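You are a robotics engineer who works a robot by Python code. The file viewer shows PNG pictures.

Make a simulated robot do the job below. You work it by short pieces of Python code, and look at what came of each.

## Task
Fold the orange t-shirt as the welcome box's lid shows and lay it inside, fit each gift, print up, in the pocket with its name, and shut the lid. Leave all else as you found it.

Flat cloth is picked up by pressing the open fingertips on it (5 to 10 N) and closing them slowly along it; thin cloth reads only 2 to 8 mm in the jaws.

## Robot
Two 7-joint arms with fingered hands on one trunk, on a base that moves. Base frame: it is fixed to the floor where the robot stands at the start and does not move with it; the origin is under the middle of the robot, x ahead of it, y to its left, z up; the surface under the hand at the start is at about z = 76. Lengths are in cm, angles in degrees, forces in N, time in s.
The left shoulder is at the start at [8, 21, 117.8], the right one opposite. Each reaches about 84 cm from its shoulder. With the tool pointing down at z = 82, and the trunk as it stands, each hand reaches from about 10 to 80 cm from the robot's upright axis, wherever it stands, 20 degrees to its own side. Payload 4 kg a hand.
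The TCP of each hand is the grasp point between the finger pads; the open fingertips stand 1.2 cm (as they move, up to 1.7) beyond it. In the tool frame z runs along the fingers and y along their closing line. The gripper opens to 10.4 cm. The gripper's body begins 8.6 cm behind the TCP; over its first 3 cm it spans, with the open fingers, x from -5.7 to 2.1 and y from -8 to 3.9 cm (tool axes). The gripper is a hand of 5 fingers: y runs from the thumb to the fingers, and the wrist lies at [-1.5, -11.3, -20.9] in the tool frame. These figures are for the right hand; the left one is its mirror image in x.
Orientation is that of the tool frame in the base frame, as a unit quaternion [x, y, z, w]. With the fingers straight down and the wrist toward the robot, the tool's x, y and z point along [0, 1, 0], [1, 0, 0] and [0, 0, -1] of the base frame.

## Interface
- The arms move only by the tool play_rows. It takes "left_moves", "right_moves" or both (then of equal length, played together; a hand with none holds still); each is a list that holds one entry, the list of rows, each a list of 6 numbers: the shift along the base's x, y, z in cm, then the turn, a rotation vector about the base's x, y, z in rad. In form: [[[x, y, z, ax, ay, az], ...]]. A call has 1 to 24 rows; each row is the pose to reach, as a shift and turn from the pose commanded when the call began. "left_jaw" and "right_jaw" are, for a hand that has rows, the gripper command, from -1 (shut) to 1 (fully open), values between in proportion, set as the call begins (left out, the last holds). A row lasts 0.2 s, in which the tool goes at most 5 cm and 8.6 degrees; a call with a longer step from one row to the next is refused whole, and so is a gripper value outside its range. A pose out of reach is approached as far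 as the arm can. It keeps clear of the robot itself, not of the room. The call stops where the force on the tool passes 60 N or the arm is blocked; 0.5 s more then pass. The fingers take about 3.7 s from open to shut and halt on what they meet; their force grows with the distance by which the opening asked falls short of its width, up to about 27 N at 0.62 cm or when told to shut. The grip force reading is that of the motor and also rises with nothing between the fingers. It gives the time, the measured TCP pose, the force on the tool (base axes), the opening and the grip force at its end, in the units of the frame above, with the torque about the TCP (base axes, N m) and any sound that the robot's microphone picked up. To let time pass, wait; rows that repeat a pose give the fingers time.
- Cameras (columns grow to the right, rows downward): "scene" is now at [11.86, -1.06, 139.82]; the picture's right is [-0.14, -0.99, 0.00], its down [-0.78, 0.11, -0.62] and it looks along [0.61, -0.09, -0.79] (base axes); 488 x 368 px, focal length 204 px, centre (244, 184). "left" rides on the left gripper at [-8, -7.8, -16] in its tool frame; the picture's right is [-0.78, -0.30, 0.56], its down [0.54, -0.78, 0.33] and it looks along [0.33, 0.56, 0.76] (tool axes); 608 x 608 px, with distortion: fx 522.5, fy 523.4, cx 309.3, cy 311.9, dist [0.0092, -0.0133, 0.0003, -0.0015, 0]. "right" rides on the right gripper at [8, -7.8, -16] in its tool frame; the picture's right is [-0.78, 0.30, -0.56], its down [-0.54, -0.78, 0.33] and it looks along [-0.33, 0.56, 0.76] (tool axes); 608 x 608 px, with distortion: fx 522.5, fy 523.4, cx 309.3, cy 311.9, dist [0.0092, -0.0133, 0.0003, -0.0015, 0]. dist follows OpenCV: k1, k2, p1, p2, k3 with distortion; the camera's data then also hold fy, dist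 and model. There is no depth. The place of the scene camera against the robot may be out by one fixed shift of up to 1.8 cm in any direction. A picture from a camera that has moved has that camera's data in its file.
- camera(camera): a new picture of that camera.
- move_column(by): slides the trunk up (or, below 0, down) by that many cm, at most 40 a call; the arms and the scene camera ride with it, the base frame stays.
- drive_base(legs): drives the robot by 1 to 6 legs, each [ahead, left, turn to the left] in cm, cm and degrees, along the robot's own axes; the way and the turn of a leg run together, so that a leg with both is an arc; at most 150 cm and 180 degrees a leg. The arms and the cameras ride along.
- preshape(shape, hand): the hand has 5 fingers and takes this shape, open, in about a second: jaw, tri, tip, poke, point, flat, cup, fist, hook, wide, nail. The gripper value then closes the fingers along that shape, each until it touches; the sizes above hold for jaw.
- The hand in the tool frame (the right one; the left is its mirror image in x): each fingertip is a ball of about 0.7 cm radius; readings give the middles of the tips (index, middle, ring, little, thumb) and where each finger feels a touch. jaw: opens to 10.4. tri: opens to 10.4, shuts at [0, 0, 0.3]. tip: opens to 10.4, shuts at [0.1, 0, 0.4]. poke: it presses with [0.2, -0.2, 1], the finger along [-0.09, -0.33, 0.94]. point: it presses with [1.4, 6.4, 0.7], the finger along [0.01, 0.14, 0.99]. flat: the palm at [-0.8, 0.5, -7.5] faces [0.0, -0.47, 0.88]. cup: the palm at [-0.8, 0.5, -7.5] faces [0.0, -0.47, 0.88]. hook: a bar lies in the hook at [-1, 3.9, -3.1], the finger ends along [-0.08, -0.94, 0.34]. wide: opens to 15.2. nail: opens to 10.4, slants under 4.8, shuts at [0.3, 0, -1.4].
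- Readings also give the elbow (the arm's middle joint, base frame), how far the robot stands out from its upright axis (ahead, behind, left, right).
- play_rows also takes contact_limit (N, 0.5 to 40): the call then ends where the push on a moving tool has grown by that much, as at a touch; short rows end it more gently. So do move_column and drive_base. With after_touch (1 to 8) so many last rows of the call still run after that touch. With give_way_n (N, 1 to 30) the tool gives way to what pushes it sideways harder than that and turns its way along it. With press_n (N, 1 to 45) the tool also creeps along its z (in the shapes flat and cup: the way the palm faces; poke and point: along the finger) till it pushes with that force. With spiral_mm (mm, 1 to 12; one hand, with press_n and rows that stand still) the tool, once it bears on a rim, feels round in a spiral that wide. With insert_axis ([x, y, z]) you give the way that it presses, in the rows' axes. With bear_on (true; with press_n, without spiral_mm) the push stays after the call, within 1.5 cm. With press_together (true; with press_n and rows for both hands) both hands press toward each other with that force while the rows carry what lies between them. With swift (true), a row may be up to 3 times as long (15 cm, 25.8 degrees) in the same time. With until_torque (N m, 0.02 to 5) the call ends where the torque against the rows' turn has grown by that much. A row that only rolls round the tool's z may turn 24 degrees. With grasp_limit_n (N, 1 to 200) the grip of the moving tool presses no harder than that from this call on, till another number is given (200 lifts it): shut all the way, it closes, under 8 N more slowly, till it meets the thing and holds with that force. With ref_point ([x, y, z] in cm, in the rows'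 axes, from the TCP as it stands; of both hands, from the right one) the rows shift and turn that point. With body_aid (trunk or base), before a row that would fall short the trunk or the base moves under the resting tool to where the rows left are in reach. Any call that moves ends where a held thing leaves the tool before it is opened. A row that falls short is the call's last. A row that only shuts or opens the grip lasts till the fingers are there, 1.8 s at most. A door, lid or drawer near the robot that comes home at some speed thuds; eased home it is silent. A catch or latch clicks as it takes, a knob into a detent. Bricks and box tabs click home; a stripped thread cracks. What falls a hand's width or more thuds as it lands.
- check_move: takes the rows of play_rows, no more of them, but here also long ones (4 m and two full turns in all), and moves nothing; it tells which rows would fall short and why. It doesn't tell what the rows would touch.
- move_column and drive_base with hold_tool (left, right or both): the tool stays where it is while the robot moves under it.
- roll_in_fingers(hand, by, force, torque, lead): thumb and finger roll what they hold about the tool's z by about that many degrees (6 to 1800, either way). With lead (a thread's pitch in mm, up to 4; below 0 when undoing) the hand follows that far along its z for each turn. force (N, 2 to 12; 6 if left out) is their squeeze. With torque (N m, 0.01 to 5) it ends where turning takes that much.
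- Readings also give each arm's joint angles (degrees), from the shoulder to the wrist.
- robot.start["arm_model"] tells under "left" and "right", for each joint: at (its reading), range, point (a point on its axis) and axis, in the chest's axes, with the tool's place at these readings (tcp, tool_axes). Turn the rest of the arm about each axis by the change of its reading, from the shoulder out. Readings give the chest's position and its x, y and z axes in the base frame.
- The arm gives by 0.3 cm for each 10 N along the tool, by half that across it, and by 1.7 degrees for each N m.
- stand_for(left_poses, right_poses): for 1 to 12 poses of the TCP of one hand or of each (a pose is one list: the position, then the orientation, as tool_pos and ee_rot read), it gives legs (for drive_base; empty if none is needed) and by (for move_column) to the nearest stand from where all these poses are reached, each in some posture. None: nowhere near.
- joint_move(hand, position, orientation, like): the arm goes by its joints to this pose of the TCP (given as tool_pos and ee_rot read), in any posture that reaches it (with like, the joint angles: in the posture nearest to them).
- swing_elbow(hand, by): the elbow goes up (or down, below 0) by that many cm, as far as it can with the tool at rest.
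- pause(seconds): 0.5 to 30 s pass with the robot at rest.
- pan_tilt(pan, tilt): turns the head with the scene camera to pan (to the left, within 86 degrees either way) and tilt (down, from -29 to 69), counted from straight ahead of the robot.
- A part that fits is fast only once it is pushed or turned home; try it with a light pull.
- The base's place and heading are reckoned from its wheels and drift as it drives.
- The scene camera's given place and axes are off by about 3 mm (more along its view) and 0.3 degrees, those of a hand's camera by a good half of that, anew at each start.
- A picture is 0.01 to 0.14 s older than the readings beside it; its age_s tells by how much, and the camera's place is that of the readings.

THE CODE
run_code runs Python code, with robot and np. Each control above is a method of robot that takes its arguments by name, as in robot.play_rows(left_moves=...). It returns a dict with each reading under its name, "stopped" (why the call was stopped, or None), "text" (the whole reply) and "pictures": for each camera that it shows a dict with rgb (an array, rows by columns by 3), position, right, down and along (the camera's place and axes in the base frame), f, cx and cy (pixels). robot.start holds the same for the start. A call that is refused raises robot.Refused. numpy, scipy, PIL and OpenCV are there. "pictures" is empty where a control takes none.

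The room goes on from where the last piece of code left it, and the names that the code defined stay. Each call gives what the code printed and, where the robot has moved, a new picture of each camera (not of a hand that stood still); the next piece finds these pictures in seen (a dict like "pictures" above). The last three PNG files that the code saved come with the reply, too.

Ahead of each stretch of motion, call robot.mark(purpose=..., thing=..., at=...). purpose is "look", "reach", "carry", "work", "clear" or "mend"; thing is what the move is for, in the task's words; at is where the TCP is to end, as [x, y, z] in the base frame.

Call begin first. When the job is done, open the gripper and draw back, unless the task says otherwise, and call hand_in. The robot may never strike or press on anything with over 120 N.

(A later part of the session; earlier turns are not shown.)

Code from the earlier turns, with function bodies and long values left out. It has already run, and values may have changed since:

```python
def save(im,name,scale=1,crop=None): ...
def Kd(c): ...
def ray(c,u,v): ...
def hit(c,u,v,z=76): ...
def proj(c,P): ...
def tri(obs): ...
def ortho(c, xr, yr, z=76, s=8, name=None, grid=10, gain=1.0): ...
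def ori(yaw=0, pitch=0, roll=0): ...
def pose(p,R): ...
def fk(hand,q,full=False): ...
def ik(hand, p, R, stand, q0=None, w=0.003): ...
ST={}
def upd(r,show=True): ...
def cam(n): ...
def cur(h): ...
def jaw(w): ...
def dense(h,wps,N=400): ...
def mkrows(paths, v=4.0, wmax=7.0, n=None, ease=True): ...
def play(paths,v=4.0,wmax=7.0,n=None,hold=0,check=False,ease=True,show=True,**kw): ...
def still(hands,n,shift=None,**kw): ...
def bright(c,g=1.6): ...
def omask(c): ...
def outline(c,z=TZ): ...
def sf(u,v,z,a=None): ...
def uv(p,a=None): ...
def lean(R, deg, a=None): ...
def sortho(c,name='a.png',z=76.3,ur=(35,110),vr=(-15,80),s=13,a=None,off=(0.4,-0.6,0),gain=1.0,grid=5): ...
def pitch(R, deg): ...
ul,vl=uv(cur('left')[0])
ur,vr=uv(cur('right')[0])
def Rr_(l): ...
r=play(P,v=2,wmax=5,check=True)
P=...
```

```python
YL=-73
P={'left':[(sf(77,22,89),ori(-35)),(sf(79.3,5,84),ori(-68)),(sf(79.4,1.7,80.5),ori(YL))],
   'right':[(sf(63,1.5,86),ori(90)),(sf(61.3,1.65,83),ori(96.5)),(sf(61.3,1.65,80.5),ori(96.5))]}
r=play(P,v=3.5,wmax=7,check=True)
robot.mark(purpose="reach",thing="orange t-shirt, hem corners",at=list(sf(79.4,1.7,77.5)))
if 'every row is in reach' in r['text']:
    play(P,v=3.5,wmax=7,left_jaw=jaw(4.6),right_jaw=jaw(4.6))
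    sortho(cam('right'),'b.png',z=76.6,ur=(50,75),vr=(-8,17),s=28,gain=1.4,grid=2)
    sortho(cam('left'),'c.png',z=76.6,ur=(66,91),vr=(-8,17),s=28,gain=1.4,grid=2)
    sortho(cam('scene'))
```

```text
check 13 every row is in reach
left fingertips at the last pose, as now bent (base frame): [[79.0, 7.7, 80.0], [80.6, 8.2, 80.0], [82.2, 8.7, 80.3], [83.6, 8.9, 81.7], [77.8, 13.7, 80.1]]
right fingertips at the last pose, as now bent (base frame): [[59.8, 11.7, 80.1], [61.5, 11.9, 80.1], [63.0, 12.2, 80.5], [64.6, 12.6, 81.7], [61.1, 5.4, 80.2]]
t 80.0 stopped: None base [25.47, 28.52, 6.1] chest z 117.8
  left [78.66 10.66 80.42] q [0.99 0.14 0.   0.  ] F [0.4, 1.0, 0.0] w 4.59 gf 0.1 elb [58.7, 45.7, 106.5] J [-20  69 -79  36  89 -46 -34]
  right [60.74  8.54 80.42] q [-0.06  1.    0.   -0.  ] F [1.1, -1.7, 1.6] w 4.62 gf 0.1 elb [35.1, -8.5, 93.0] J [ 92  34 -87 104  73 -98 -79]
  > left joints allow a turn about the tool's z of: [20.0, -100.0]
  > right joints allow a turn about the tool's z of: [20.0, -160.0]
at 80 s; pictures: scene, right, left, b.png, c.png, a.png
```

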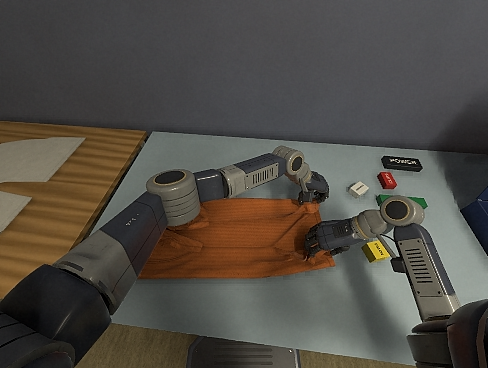

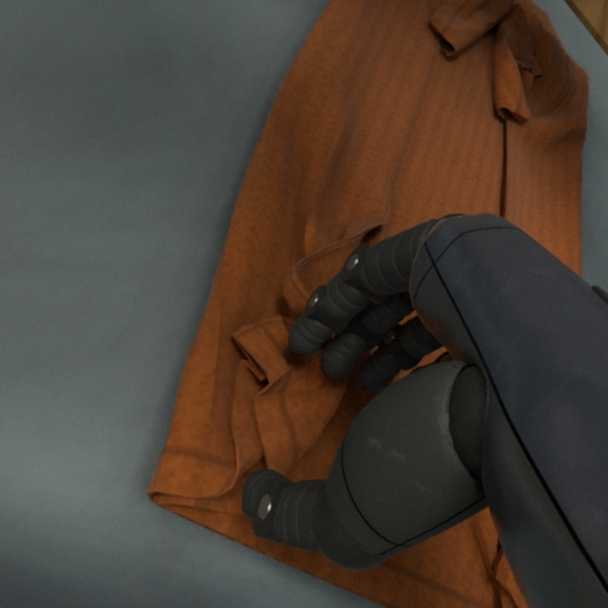

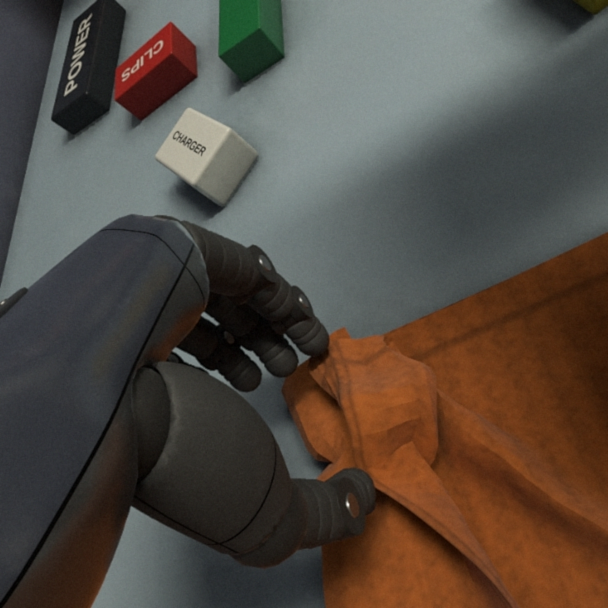

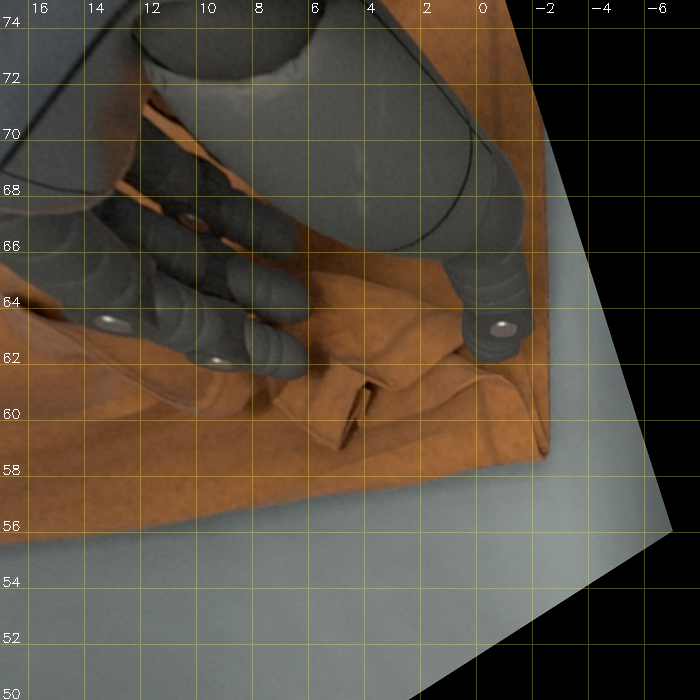

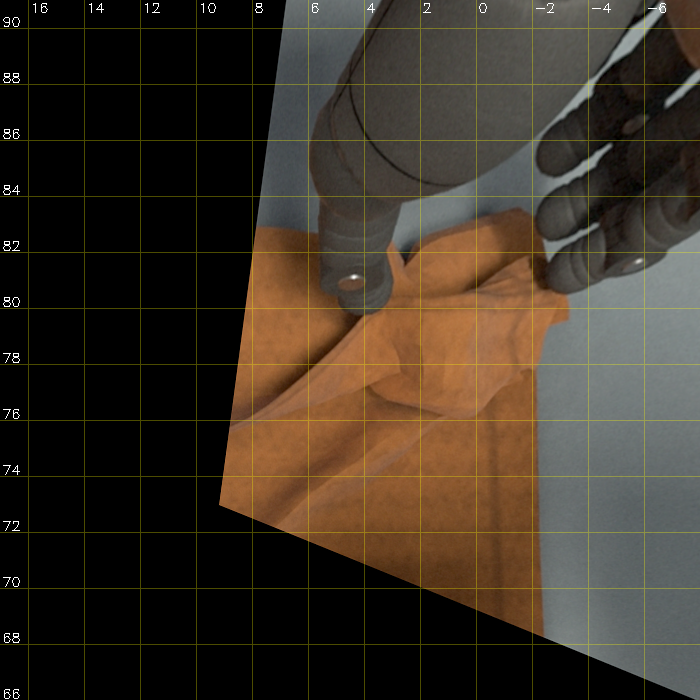

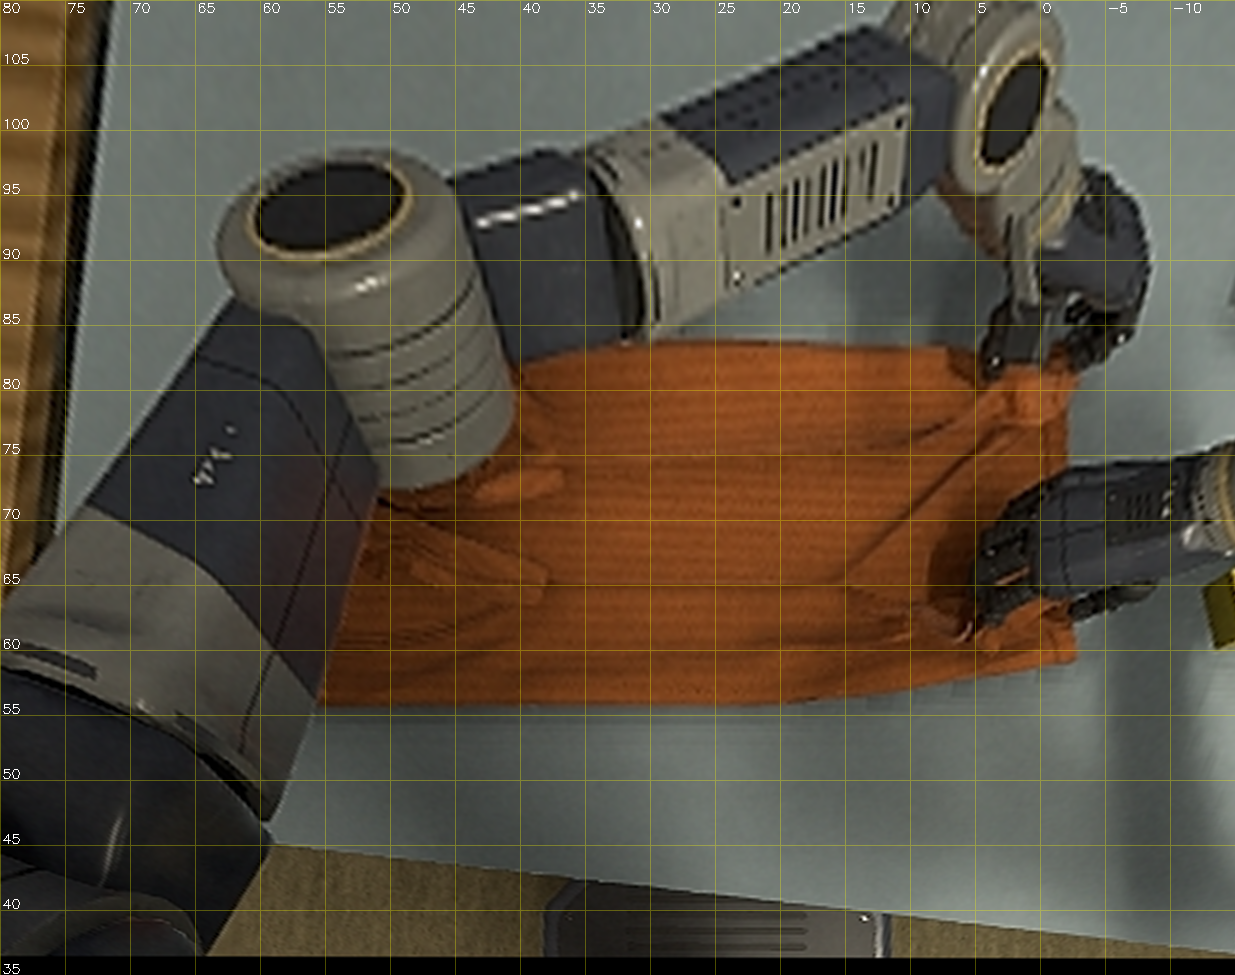

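```python
play({'left':[(sf(79.2,1.95,78.6),ori(YL))],'right':[(sf(61.1,1.65,78.6),ori(96.5))]},n=2,ease=False,show=False)
r=still(['left','right'],8,press_n=7)
r=still(['left','right'],9,shift={'right':sf(0,2.0,0),'left':sf(0,2.0,0)},press_n=7,right_jaw=-1,left_jaw=-1)
print(ST['left_fingertips'],ST['right_fingertips'])
sortho(cam('scene'))
```

```text
t 83.6 stopped: None base [25.48, 28.52, 6.1] chest z 117.81
  left [78.54 10.92 77.68] q [0.99 0.15 0.   0.  ] F [0.8, 2.9, 6.7] w 4.48 gf 0.0 elb [57.9, 45.2, 105.0] J [-21  66 -77  32  89 -44 -37]
  right [60.48  8.67 77.94] q [-0.06  1.    0.    0.  ] F [1.3, -1.7, 3.8] w 4.62 gf 0.0 elb [34.0, -7.5, 92.4] J [ 95  32 -91 101  70 -96 -84]
  > left_mean force: [0.8, 1.73, 4.29]
  > right_mean force: [1.34, -1.22, 2.65]
  > left joints allow a turn about the tool's z of: [20.0, -10.0]
  > right joints allow a turn about the tool's z of: [170.0, -180.0]
t 86.1 stopped: None base [25.47, 28.52, 6.1] chest z 117.81
  left [78.32 12.68 77.66] q [0.99 0.15 0.   0.01] F [1.4, -1.5, 8.9] w 0.44 gf 27.1 elb [58.0, 47.4, 104.5] J [-16  64 -78  38  87 -44 -36]
  right [60.26 10.66 77.8 ] q [-0.06  1.    0.    0.  ] F [1.5, -1.8, 5.6] w 0.0 gf 27.5 elb [34.2, -6.8, 91.9] J [ 95  30 -93 103  68 -95 -81]
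  > left joints allow a turn about the tool's z of: [20.0, -110.0]
  > right joints allow a turn about the tool's z of: [160.0, -180.0]
[[-0.59, 2.46, 0.34], [1.13, 0.49, 0.54], [2.76, 0.11, 0.01], [4.33, 0.27, -1.21], [-0.07, -0.82, 0.25]] [[0.69, 0.47, 0.4], [-1.16, 0.14, 0.38], [-2.68, 0.03, 0.17], [-4.33, 0.24, -1.14], [0.05, -1.19, 0.37]]
at 87 s; pictures: scene, right, left, a.png
```

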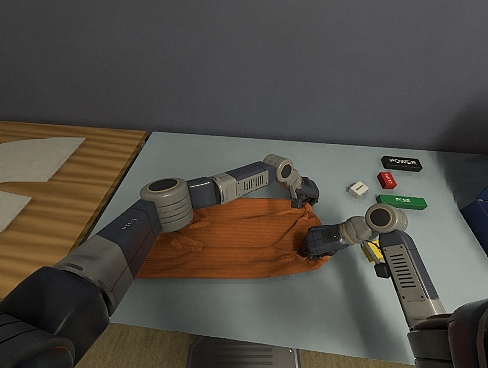

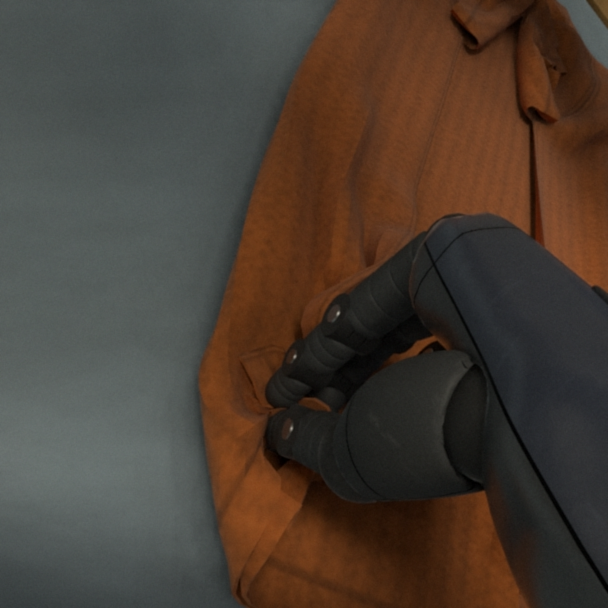

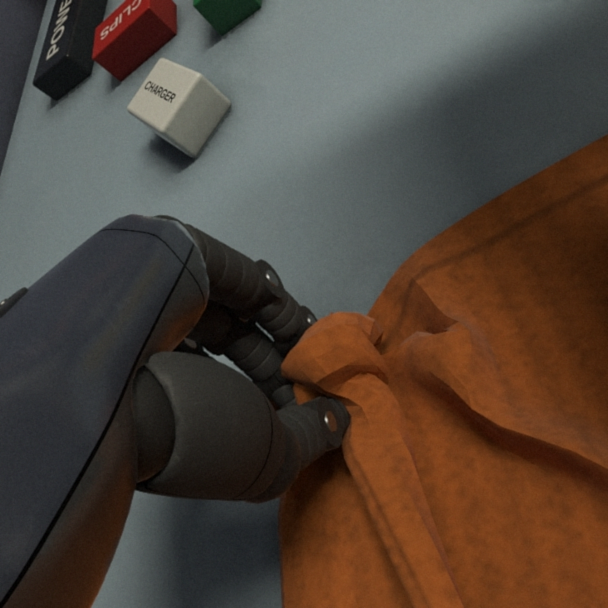

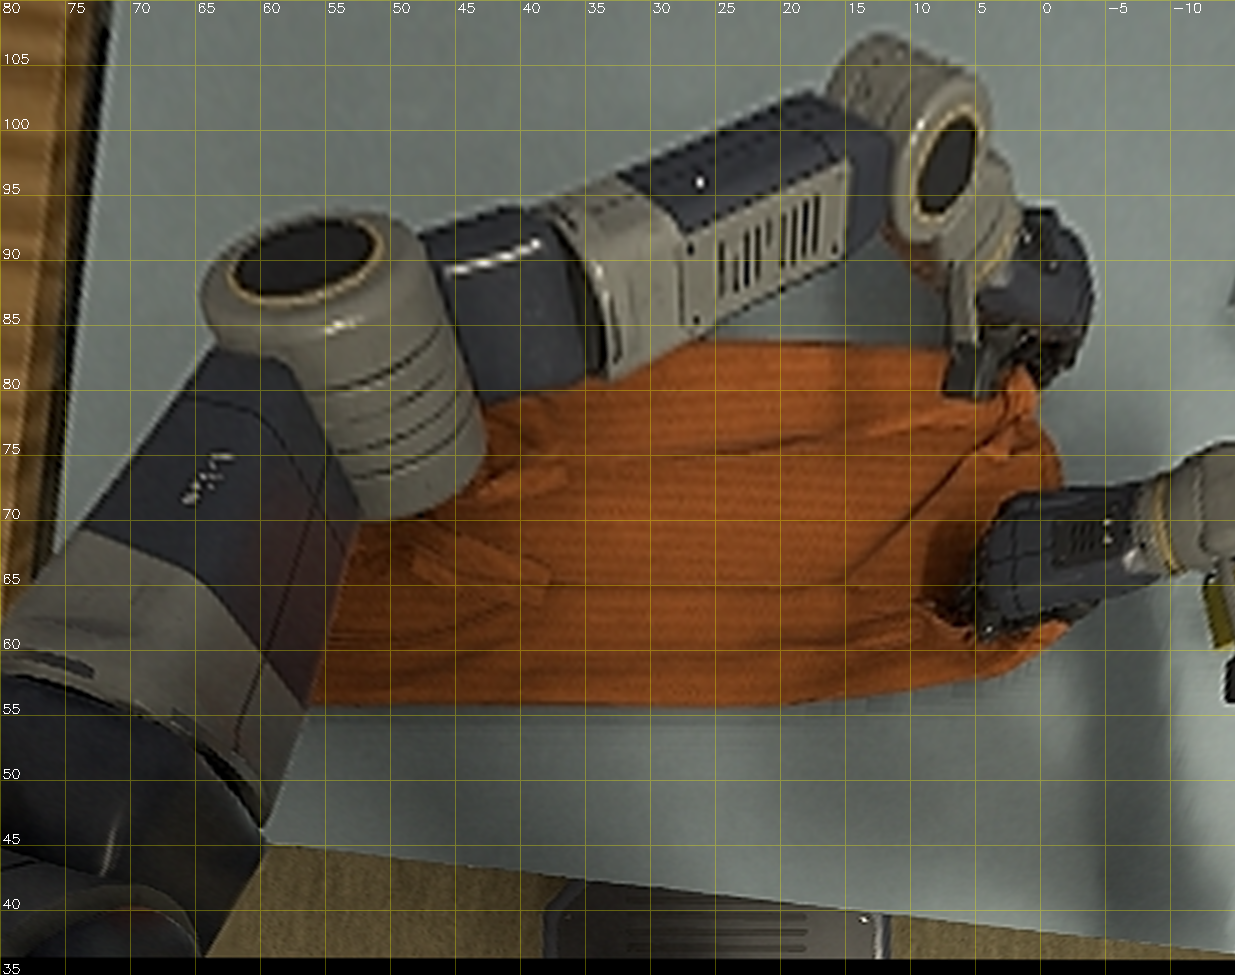

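```python
ul,vl=uv(cur('left')[0]);ur,vr=uv(cur('right')[0]);print(ul,vl,ur,vr)
P={'left':[(sf(ul,vl+3,81.5),ori(YL)),(sf(ul,12,88),ori(YL-3)),(sf(ul,22,93.5),ori(YL-6))],
   'right':[(sf(ur,vr+3,81.5),ori(96.5)),(sf(ur,12,88),ori(96.5)),(sf(ur,22,93.5),ori(96.5))]}
r=play(P,v=2.5,check=True)
robot.mark(purpose="work",thing="orange t-shirt, fold the hem up to the collar",at=list(sf(ul,55,80)))
if 'every row is in reach' in r['text']:
    play(P,v=2.5)
print(ST['left_fingertips'],ST['right_fingertips'])
c=cam('scene');sortho(c);save(bright(c,1.3),'b.png',5,(100,130,400,310))
```

```text
79.25196448716738 3.732415427676676 61.07938628183704 3.7698503198583637
check 11 every row is in reach
left fingertips at the last pose, as now bent (base frame): [[76.0, 29.2, 92.5], [77.3, 30.7, 92.2], [79.1, 31.1, 92.8], [80.6, 31.1, 94.0], [75.9, 31.5, 92.6]]
right fingertips at the last pose, as now bent (base frame): [[57.6, 29.3, 92.7], [59.1, 29.3, 92.8], [60.9, 29.1, 93.1], [62.5, 29.5, 94.4], [58.3, 28.1, 92.8]]
t 91.7 stopped: None base [25.47, 28.52, 6.1] chest z 117.81
  left [76.19 31.13 92.86] q [ 0.99  0.1   0.   -0.01] F [2.1, 0.8, -2.5] w 0.3 gf 27.1 elb [56.0, 64.8, 109.0] J [ 20  74 -77  76  91 -68 -35]
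  right [58.22 28.72 93.17] q [-0.06  1.   -0.   -0.  ] F [-0.3, -2.1, 0.9] w 0.0 gf 26.8 elb [51.8, -4.3, 95.8] J [ 40  44 -68 119  72 -93 -26]
  > left joints allow a turn about the tool's z of: [80.0, -200.0]
  > right joints allow a turn about the tool's z of: [70.0, -180.0]
[[-0.64, 1.67, 0.33], [1.08, 0.7, 0.71], [2.8, 0.61, -0.04], [4.31, 0.89, -1.19], [-0.29, -0.38, 0.18]] [[0.61, 0.57, 0.53], [-0.9, 0.44, 0.43], [-2.68, 0.03, 0.17], [-4.33, 0.24, -1.14], [-0.07, -0.7, 0.45]]
at 92 s; pictures: scene, right, left, a.png, b.png
```

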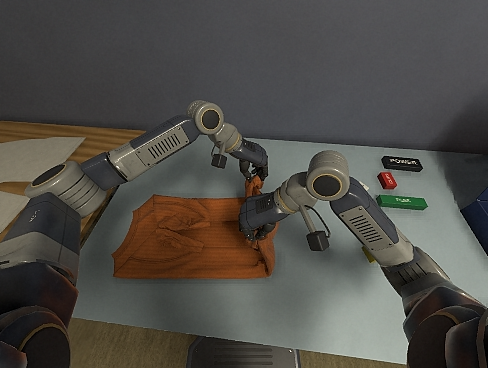

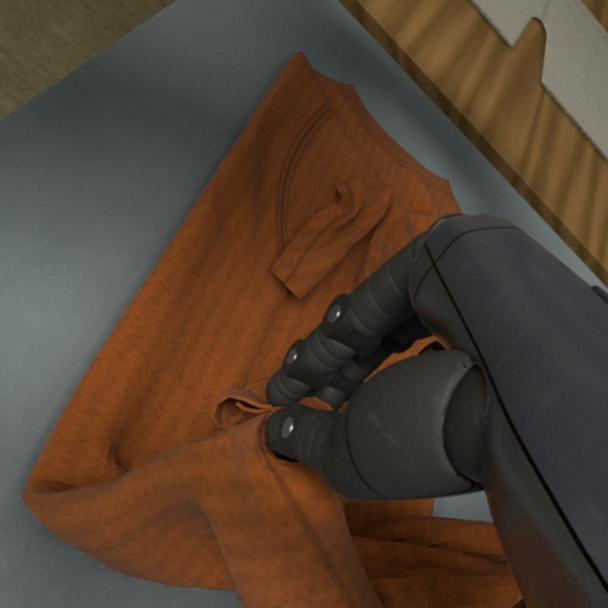

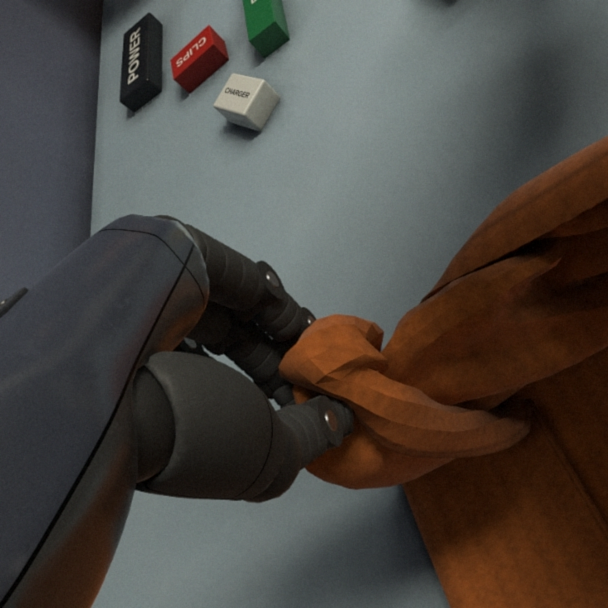

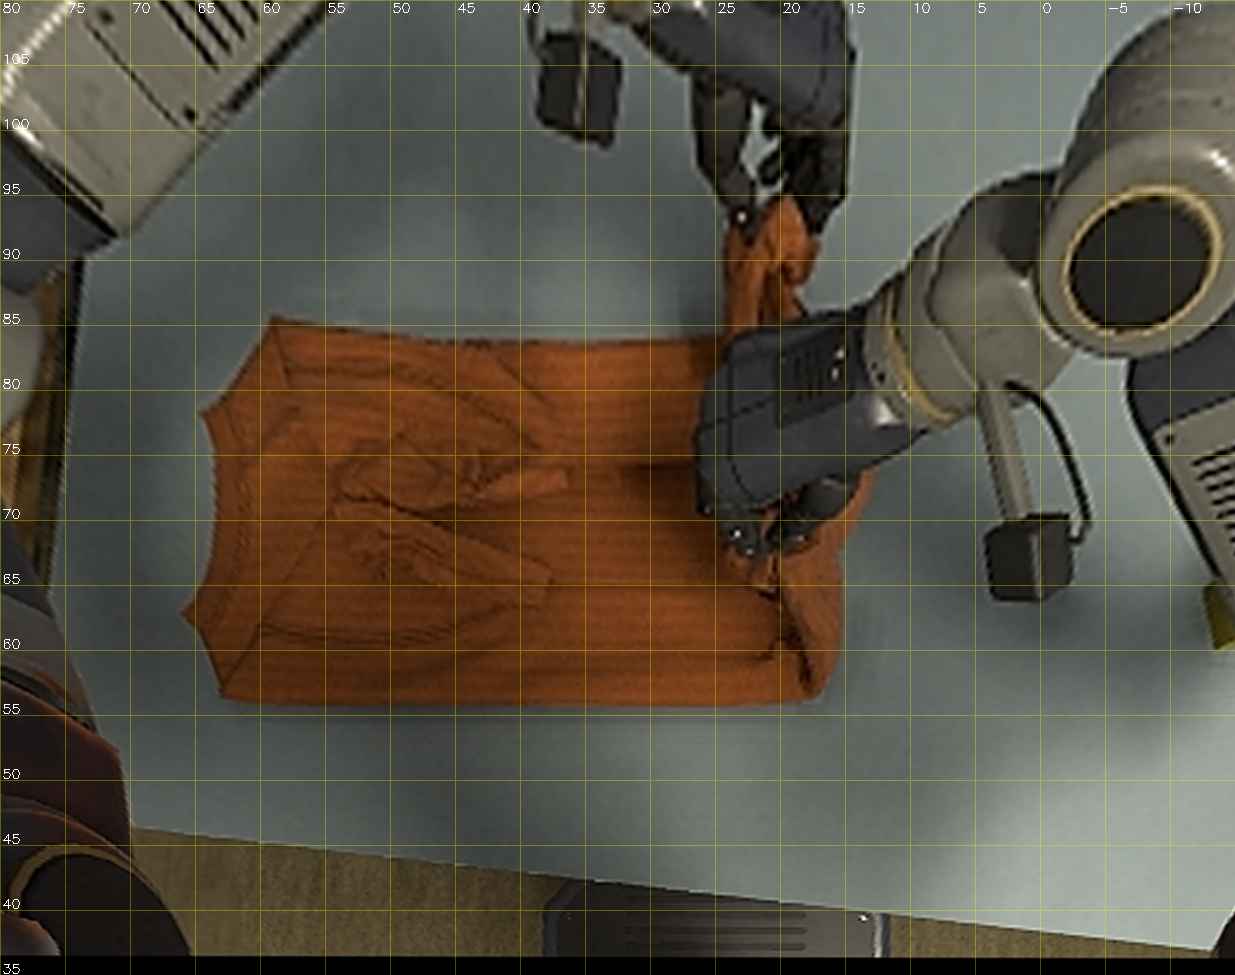

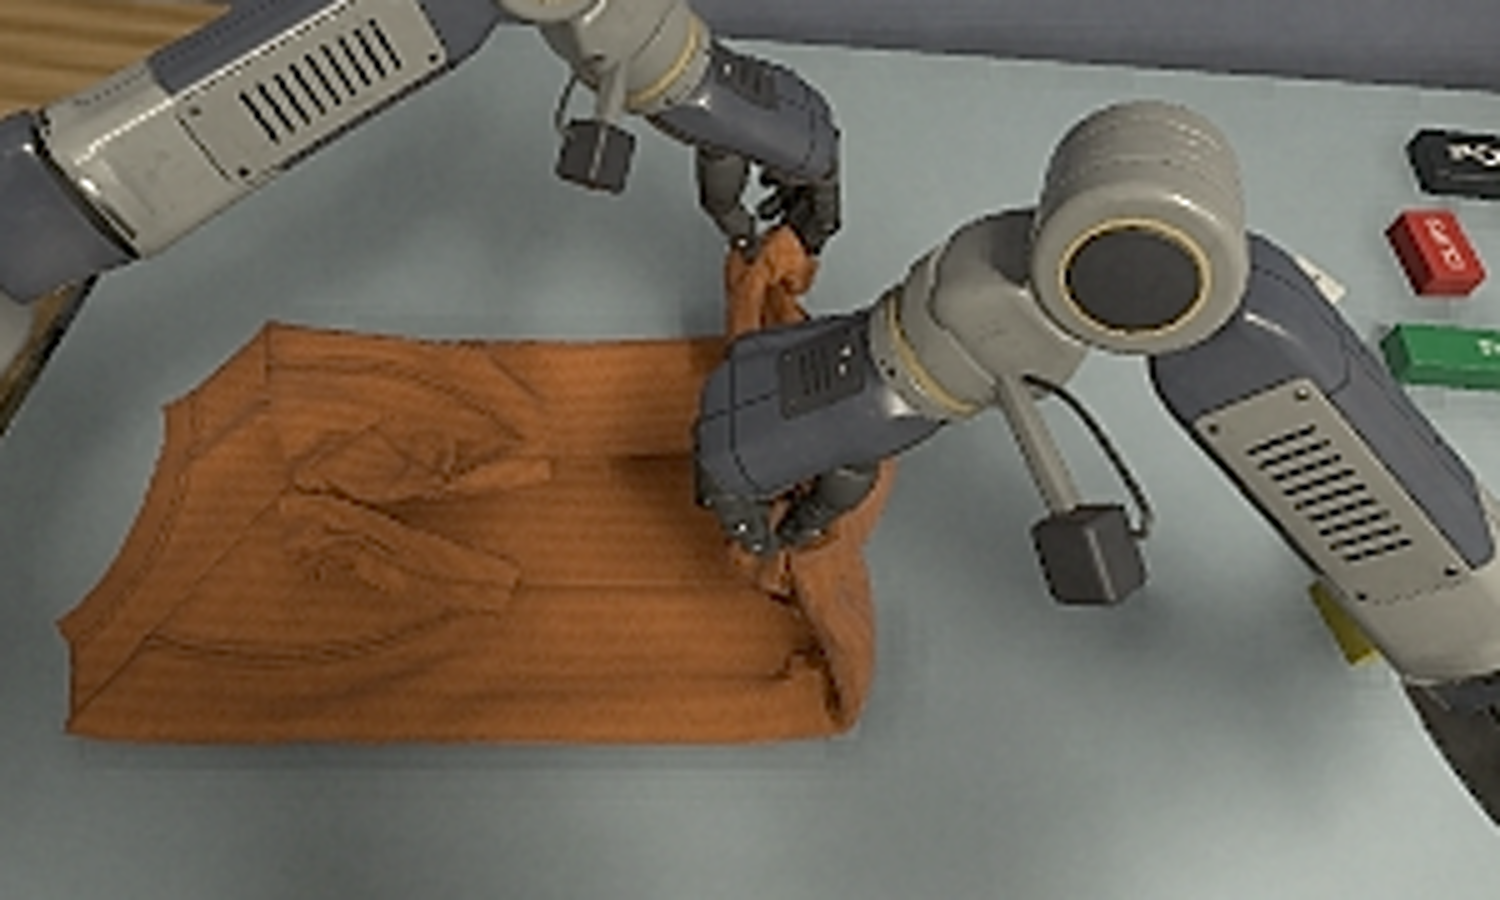

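```python
save(bright(seen['right'],1.6),'a.png',2)
save(bright(seen['left'],1.6),'b.png',2)
for h in('left','right'):
    print(h,uv(seen[h]['position']),seen[h]['position'][2])
```

```text
left [70.67 29.12] 108.98
right [53.24 14.21] 109.34
at 92 s; pictures: a.png, b.png
```

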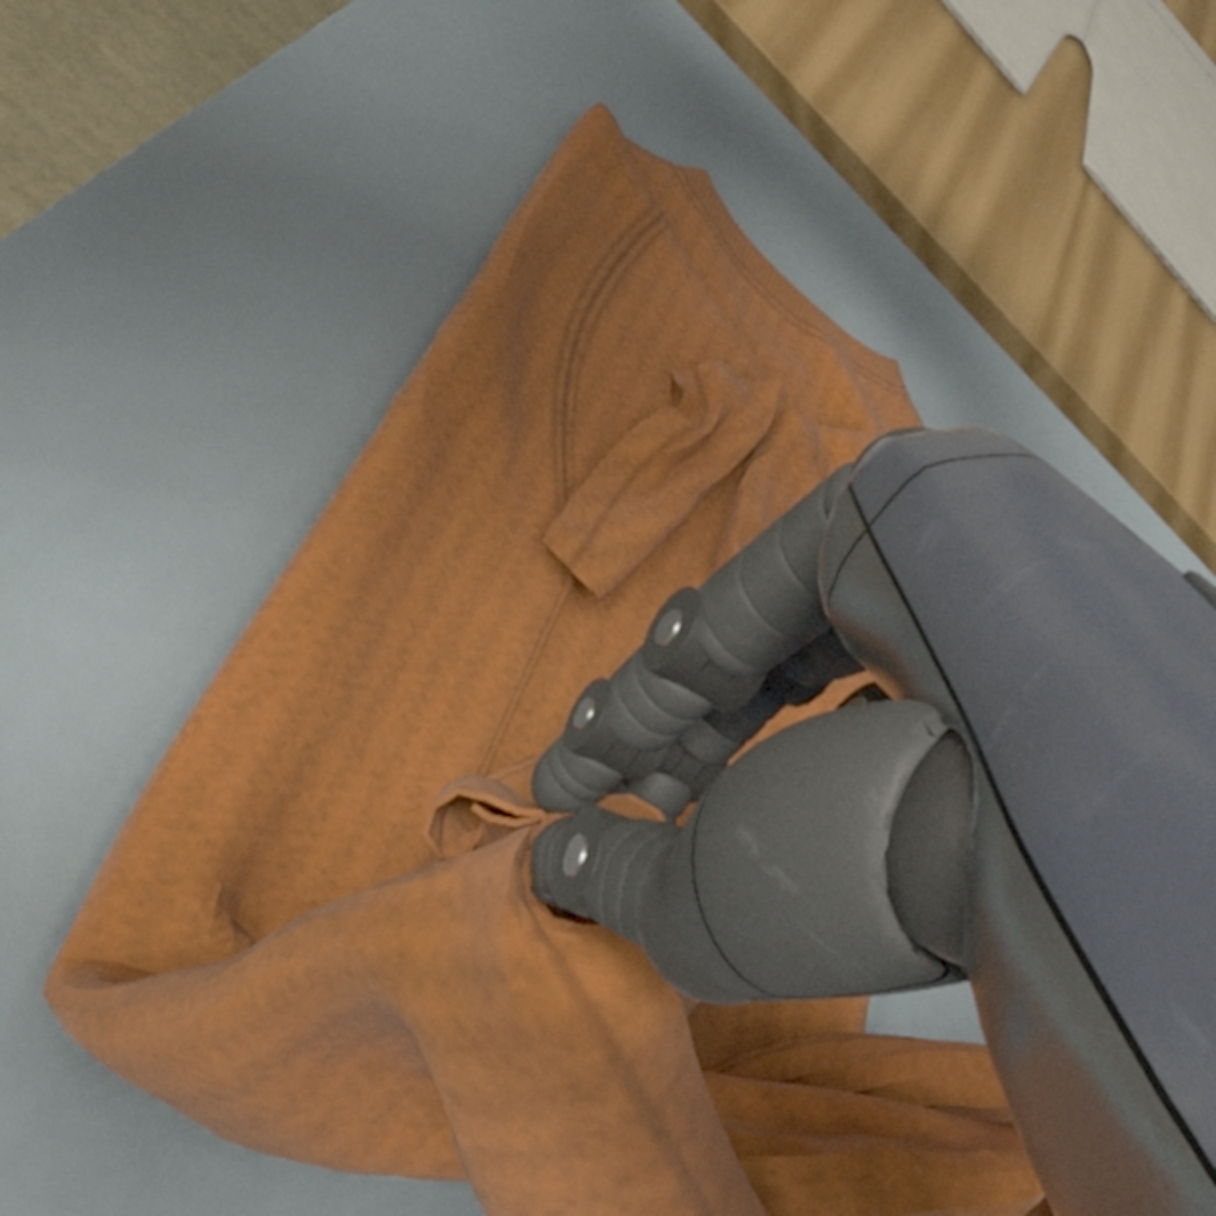

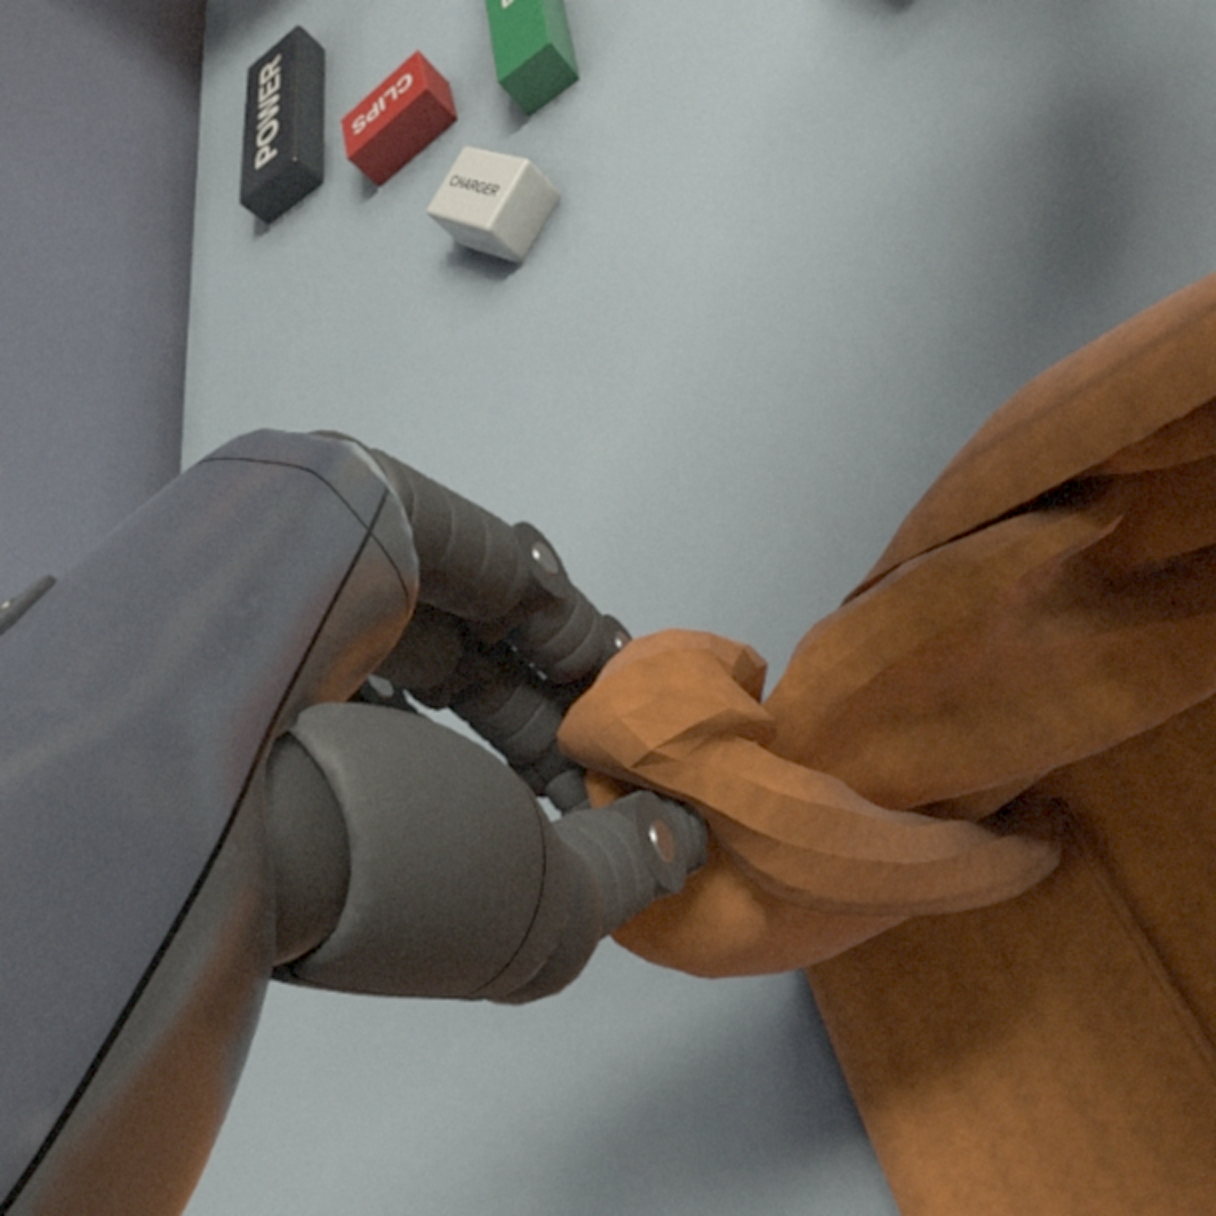

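```python
P={'left':[(sf(81,31,95),ori(-80)),(sf(81.8,42,91),ori(-80)),(sf(81.5,50,84.5),ori(-78))],
   'right':[(sf(59,31,95),ori(96.5)),(sf(58.2,42,91),ori(94)),(sf(58.5,50,84.5),ori(90))]}
r=play(P,v=2.5,check=True)
if 'every row is in reach' in r['text']:
    play(P,v=2.5)
print(ST['left_fingertips'],ST['right_fingertips'])
c=cam('scene');sortho(c);save(bright(c,1.3),'b.png',5,(60,130,360,310))
```

```text
check 14 every row is in reach
left fingertips at the last pose, as now bent (base frame): [[75.1, 57.1, 84.2], [76.5, 58.4, 83.8], [78.2, 58.9, 84.5], [79.7, 59.0, 85.7], [75.0, 59.2, 84.3]]
right fingertips at the last pose, as now bent (base frame): [[51.9, 56.9, 84.1], [53.4, 56.7, 84.2], [55.2, 56.3, 84.5], [56.8, 56.5, 85.8], [52.5, 55.6, 84.2]]
t 95.8 stopped: None base [25.47, 28.52, 6.1] chest z 117.74
  left [75.39 58.86 84.52] q [ 0.99  0.1  -0.    0.  ] F [2.3, -0.2, -2.0] w 0.3 gf 26.8 elb [44.5, 73.8, 104.8] J [ 50  65 -77  63  98 -81 -78]
  right [52.44 56.34 84.56] q [0. 1. 0. 0.] F [1.0, -0.1, 1.6] w 0.0 gf 27.0 elb [57.6, 15.9, 98.4] J [-17  51 -70  83  44 -64   5]
  > left joints allow a turn about the tool's z of: [100.0, -160.0]
  > right joints allow a turn about the tool's z of: [90.0, -100.0]
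[[-0.64, 1.67, 0.33], [1.08, 0.7, 0.71], [2.8, 0.61, -0.04], [4.31, 0.89, -1.19], [-0.29, -0.38, 0.18]] [[0.61, 0.57, 0.53], [-0.9, 0.44, 0.43], [-2.68, 0.03, 0.17], [-4.33, 0.24, -1.14], [-0.07, -0.7, 0.45]]
at 96 s; pictures: scene, right, left, a.png, b.png
```

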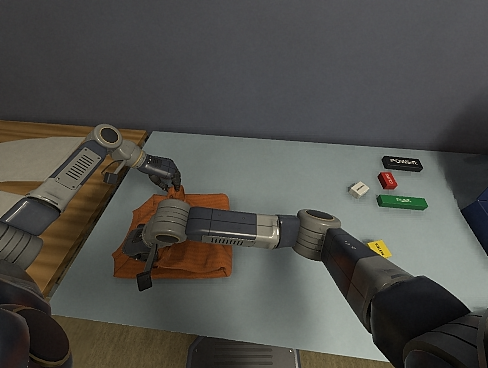

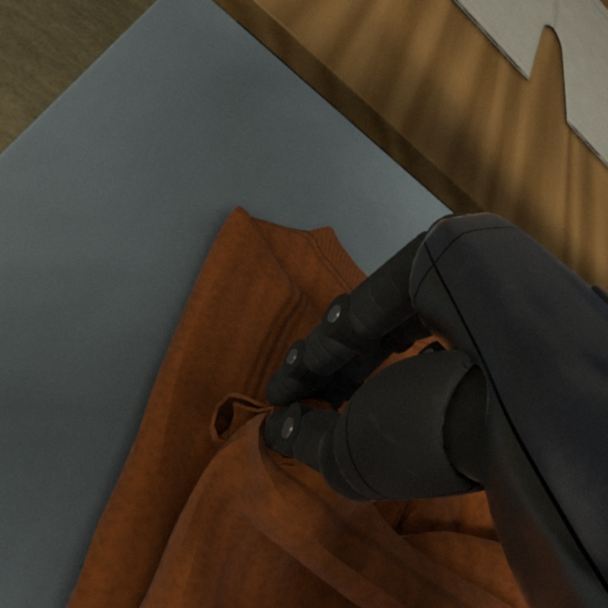

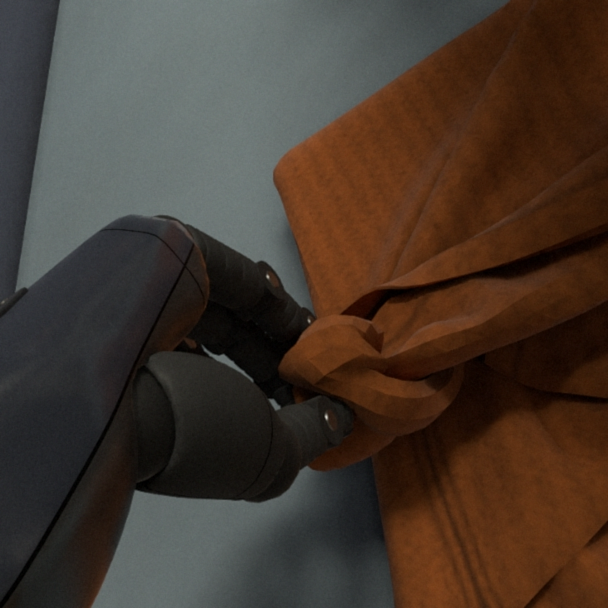

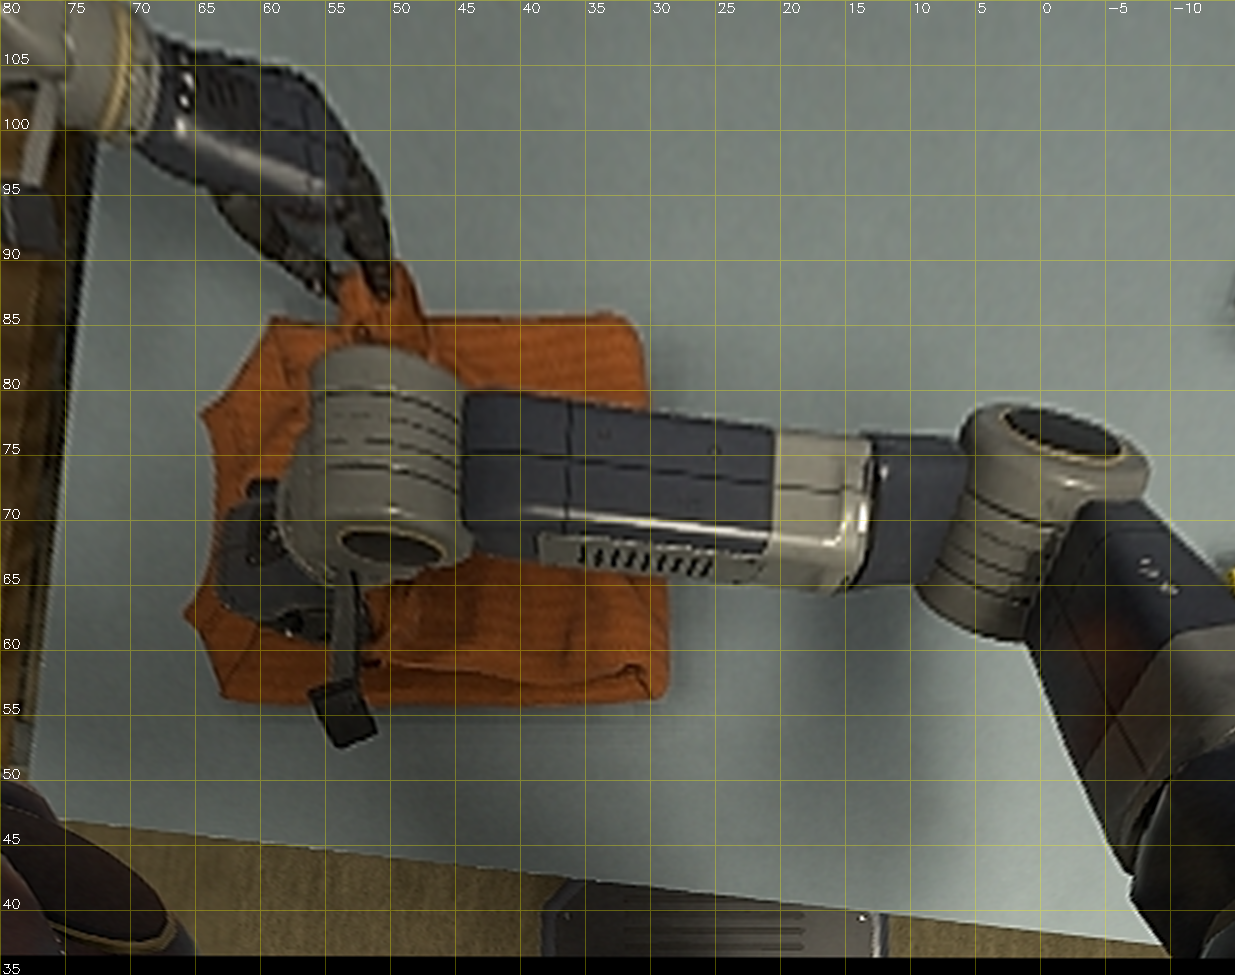

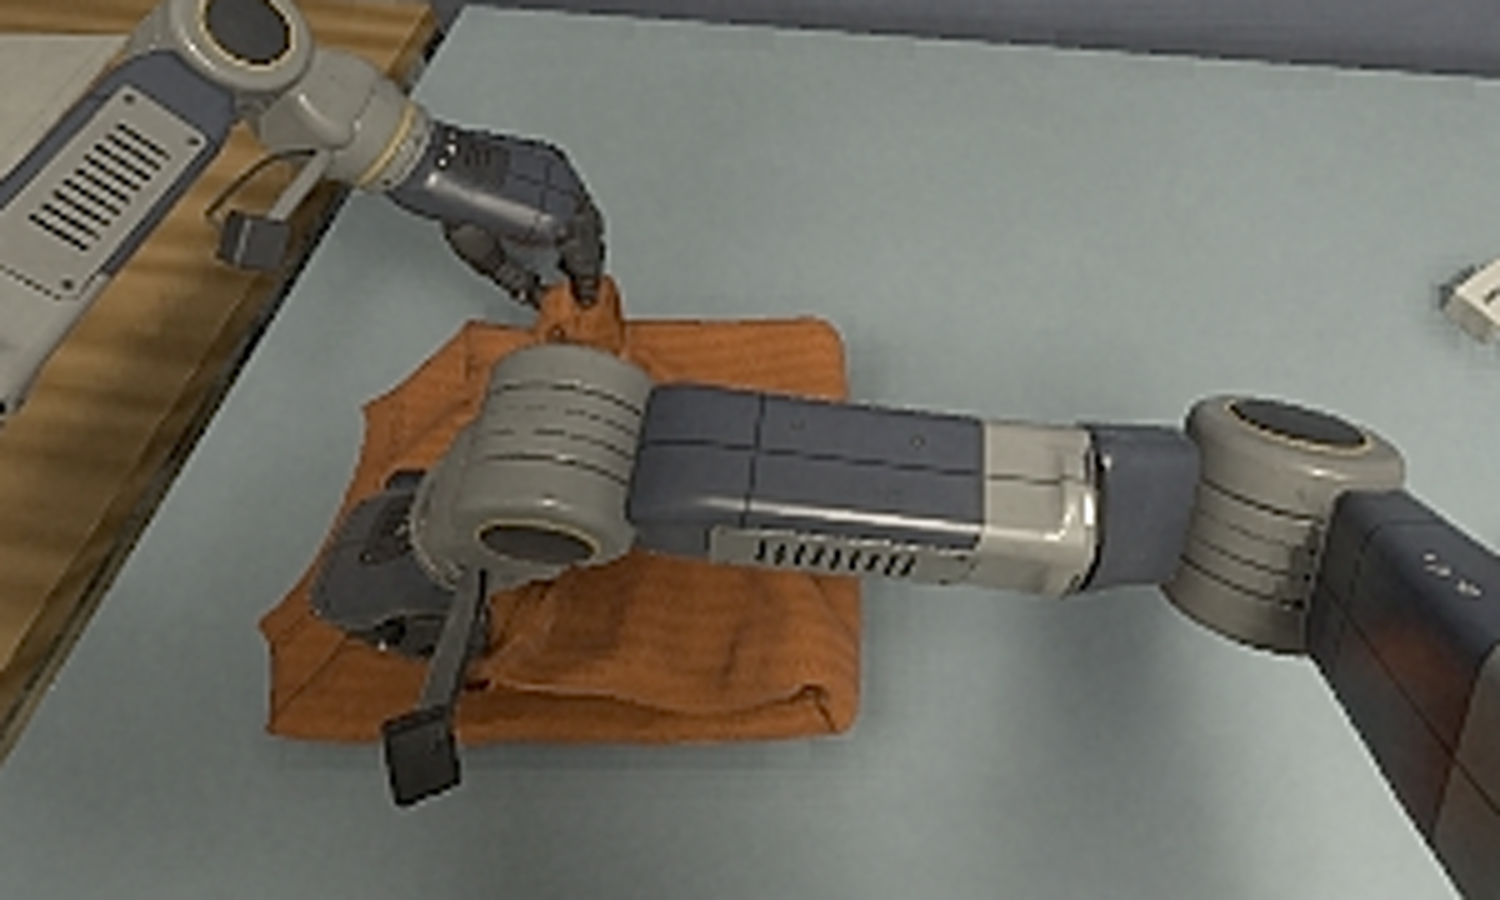

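```python
P={'left':[(sf(80.6,51,80.6),ori(-78))],'right':[(sf(59.3,53.2,80.0),ori(90))]}
play(P,v=1.5,show=False)
robot.mark(purpose="clear",thing="orange t-shirt, hem",at=list(sf(80,48,90)))
P={'left':[(sf(80.6,52.5,81),ori(-78))],'right':[(sf(59.3,54.7,80.5),ori(90))]}
play(P,n=7,ease=False,left_jaw=jaw(5),right_jaw=jaw(4.5),show=False)
P={'left':[(sf(80.8,52.5,85),ori(-78)),(sf(80,44,90),ori(-80))],'right':[(sf(59,54,85),ori(88)),(sf(58,28,90),ori(90))]}
play(P,v=3.5)
c=cam('scene');sortho(c);save(bright(c,1.3),'b.png',6,(80,160,300,310))
```

```text
t 102.2 stopped: None base [25.47, 28.52, 6.1] chest z 117.74
  left [74.55 52.74 90.08] q [ 1.    0.08  0.   -0.  ] F [0.3, 1.1, -1.6] w 5.0 gf 0.0 elb [45.8, 73.9, 106.4] J [ 48  69 -75  75  99 -81 -65]
  right [54.45 34.38 90.05] q [-0.  1.  0.  0.] F [0.8, -1.3, 1.1] w 4.4 gf 0.0 elb [52.0, -2.2, 94.8] J [ 34  41 -80 122  55 -84 -10]
  > left joints allow a turn about the tool's z of: [110.0, -220.0]
  > right joints allow a turn about the tool's z of: [70.0, -190.0]
at 102 s; pictures: scene, right, left, a.png, b.png
```

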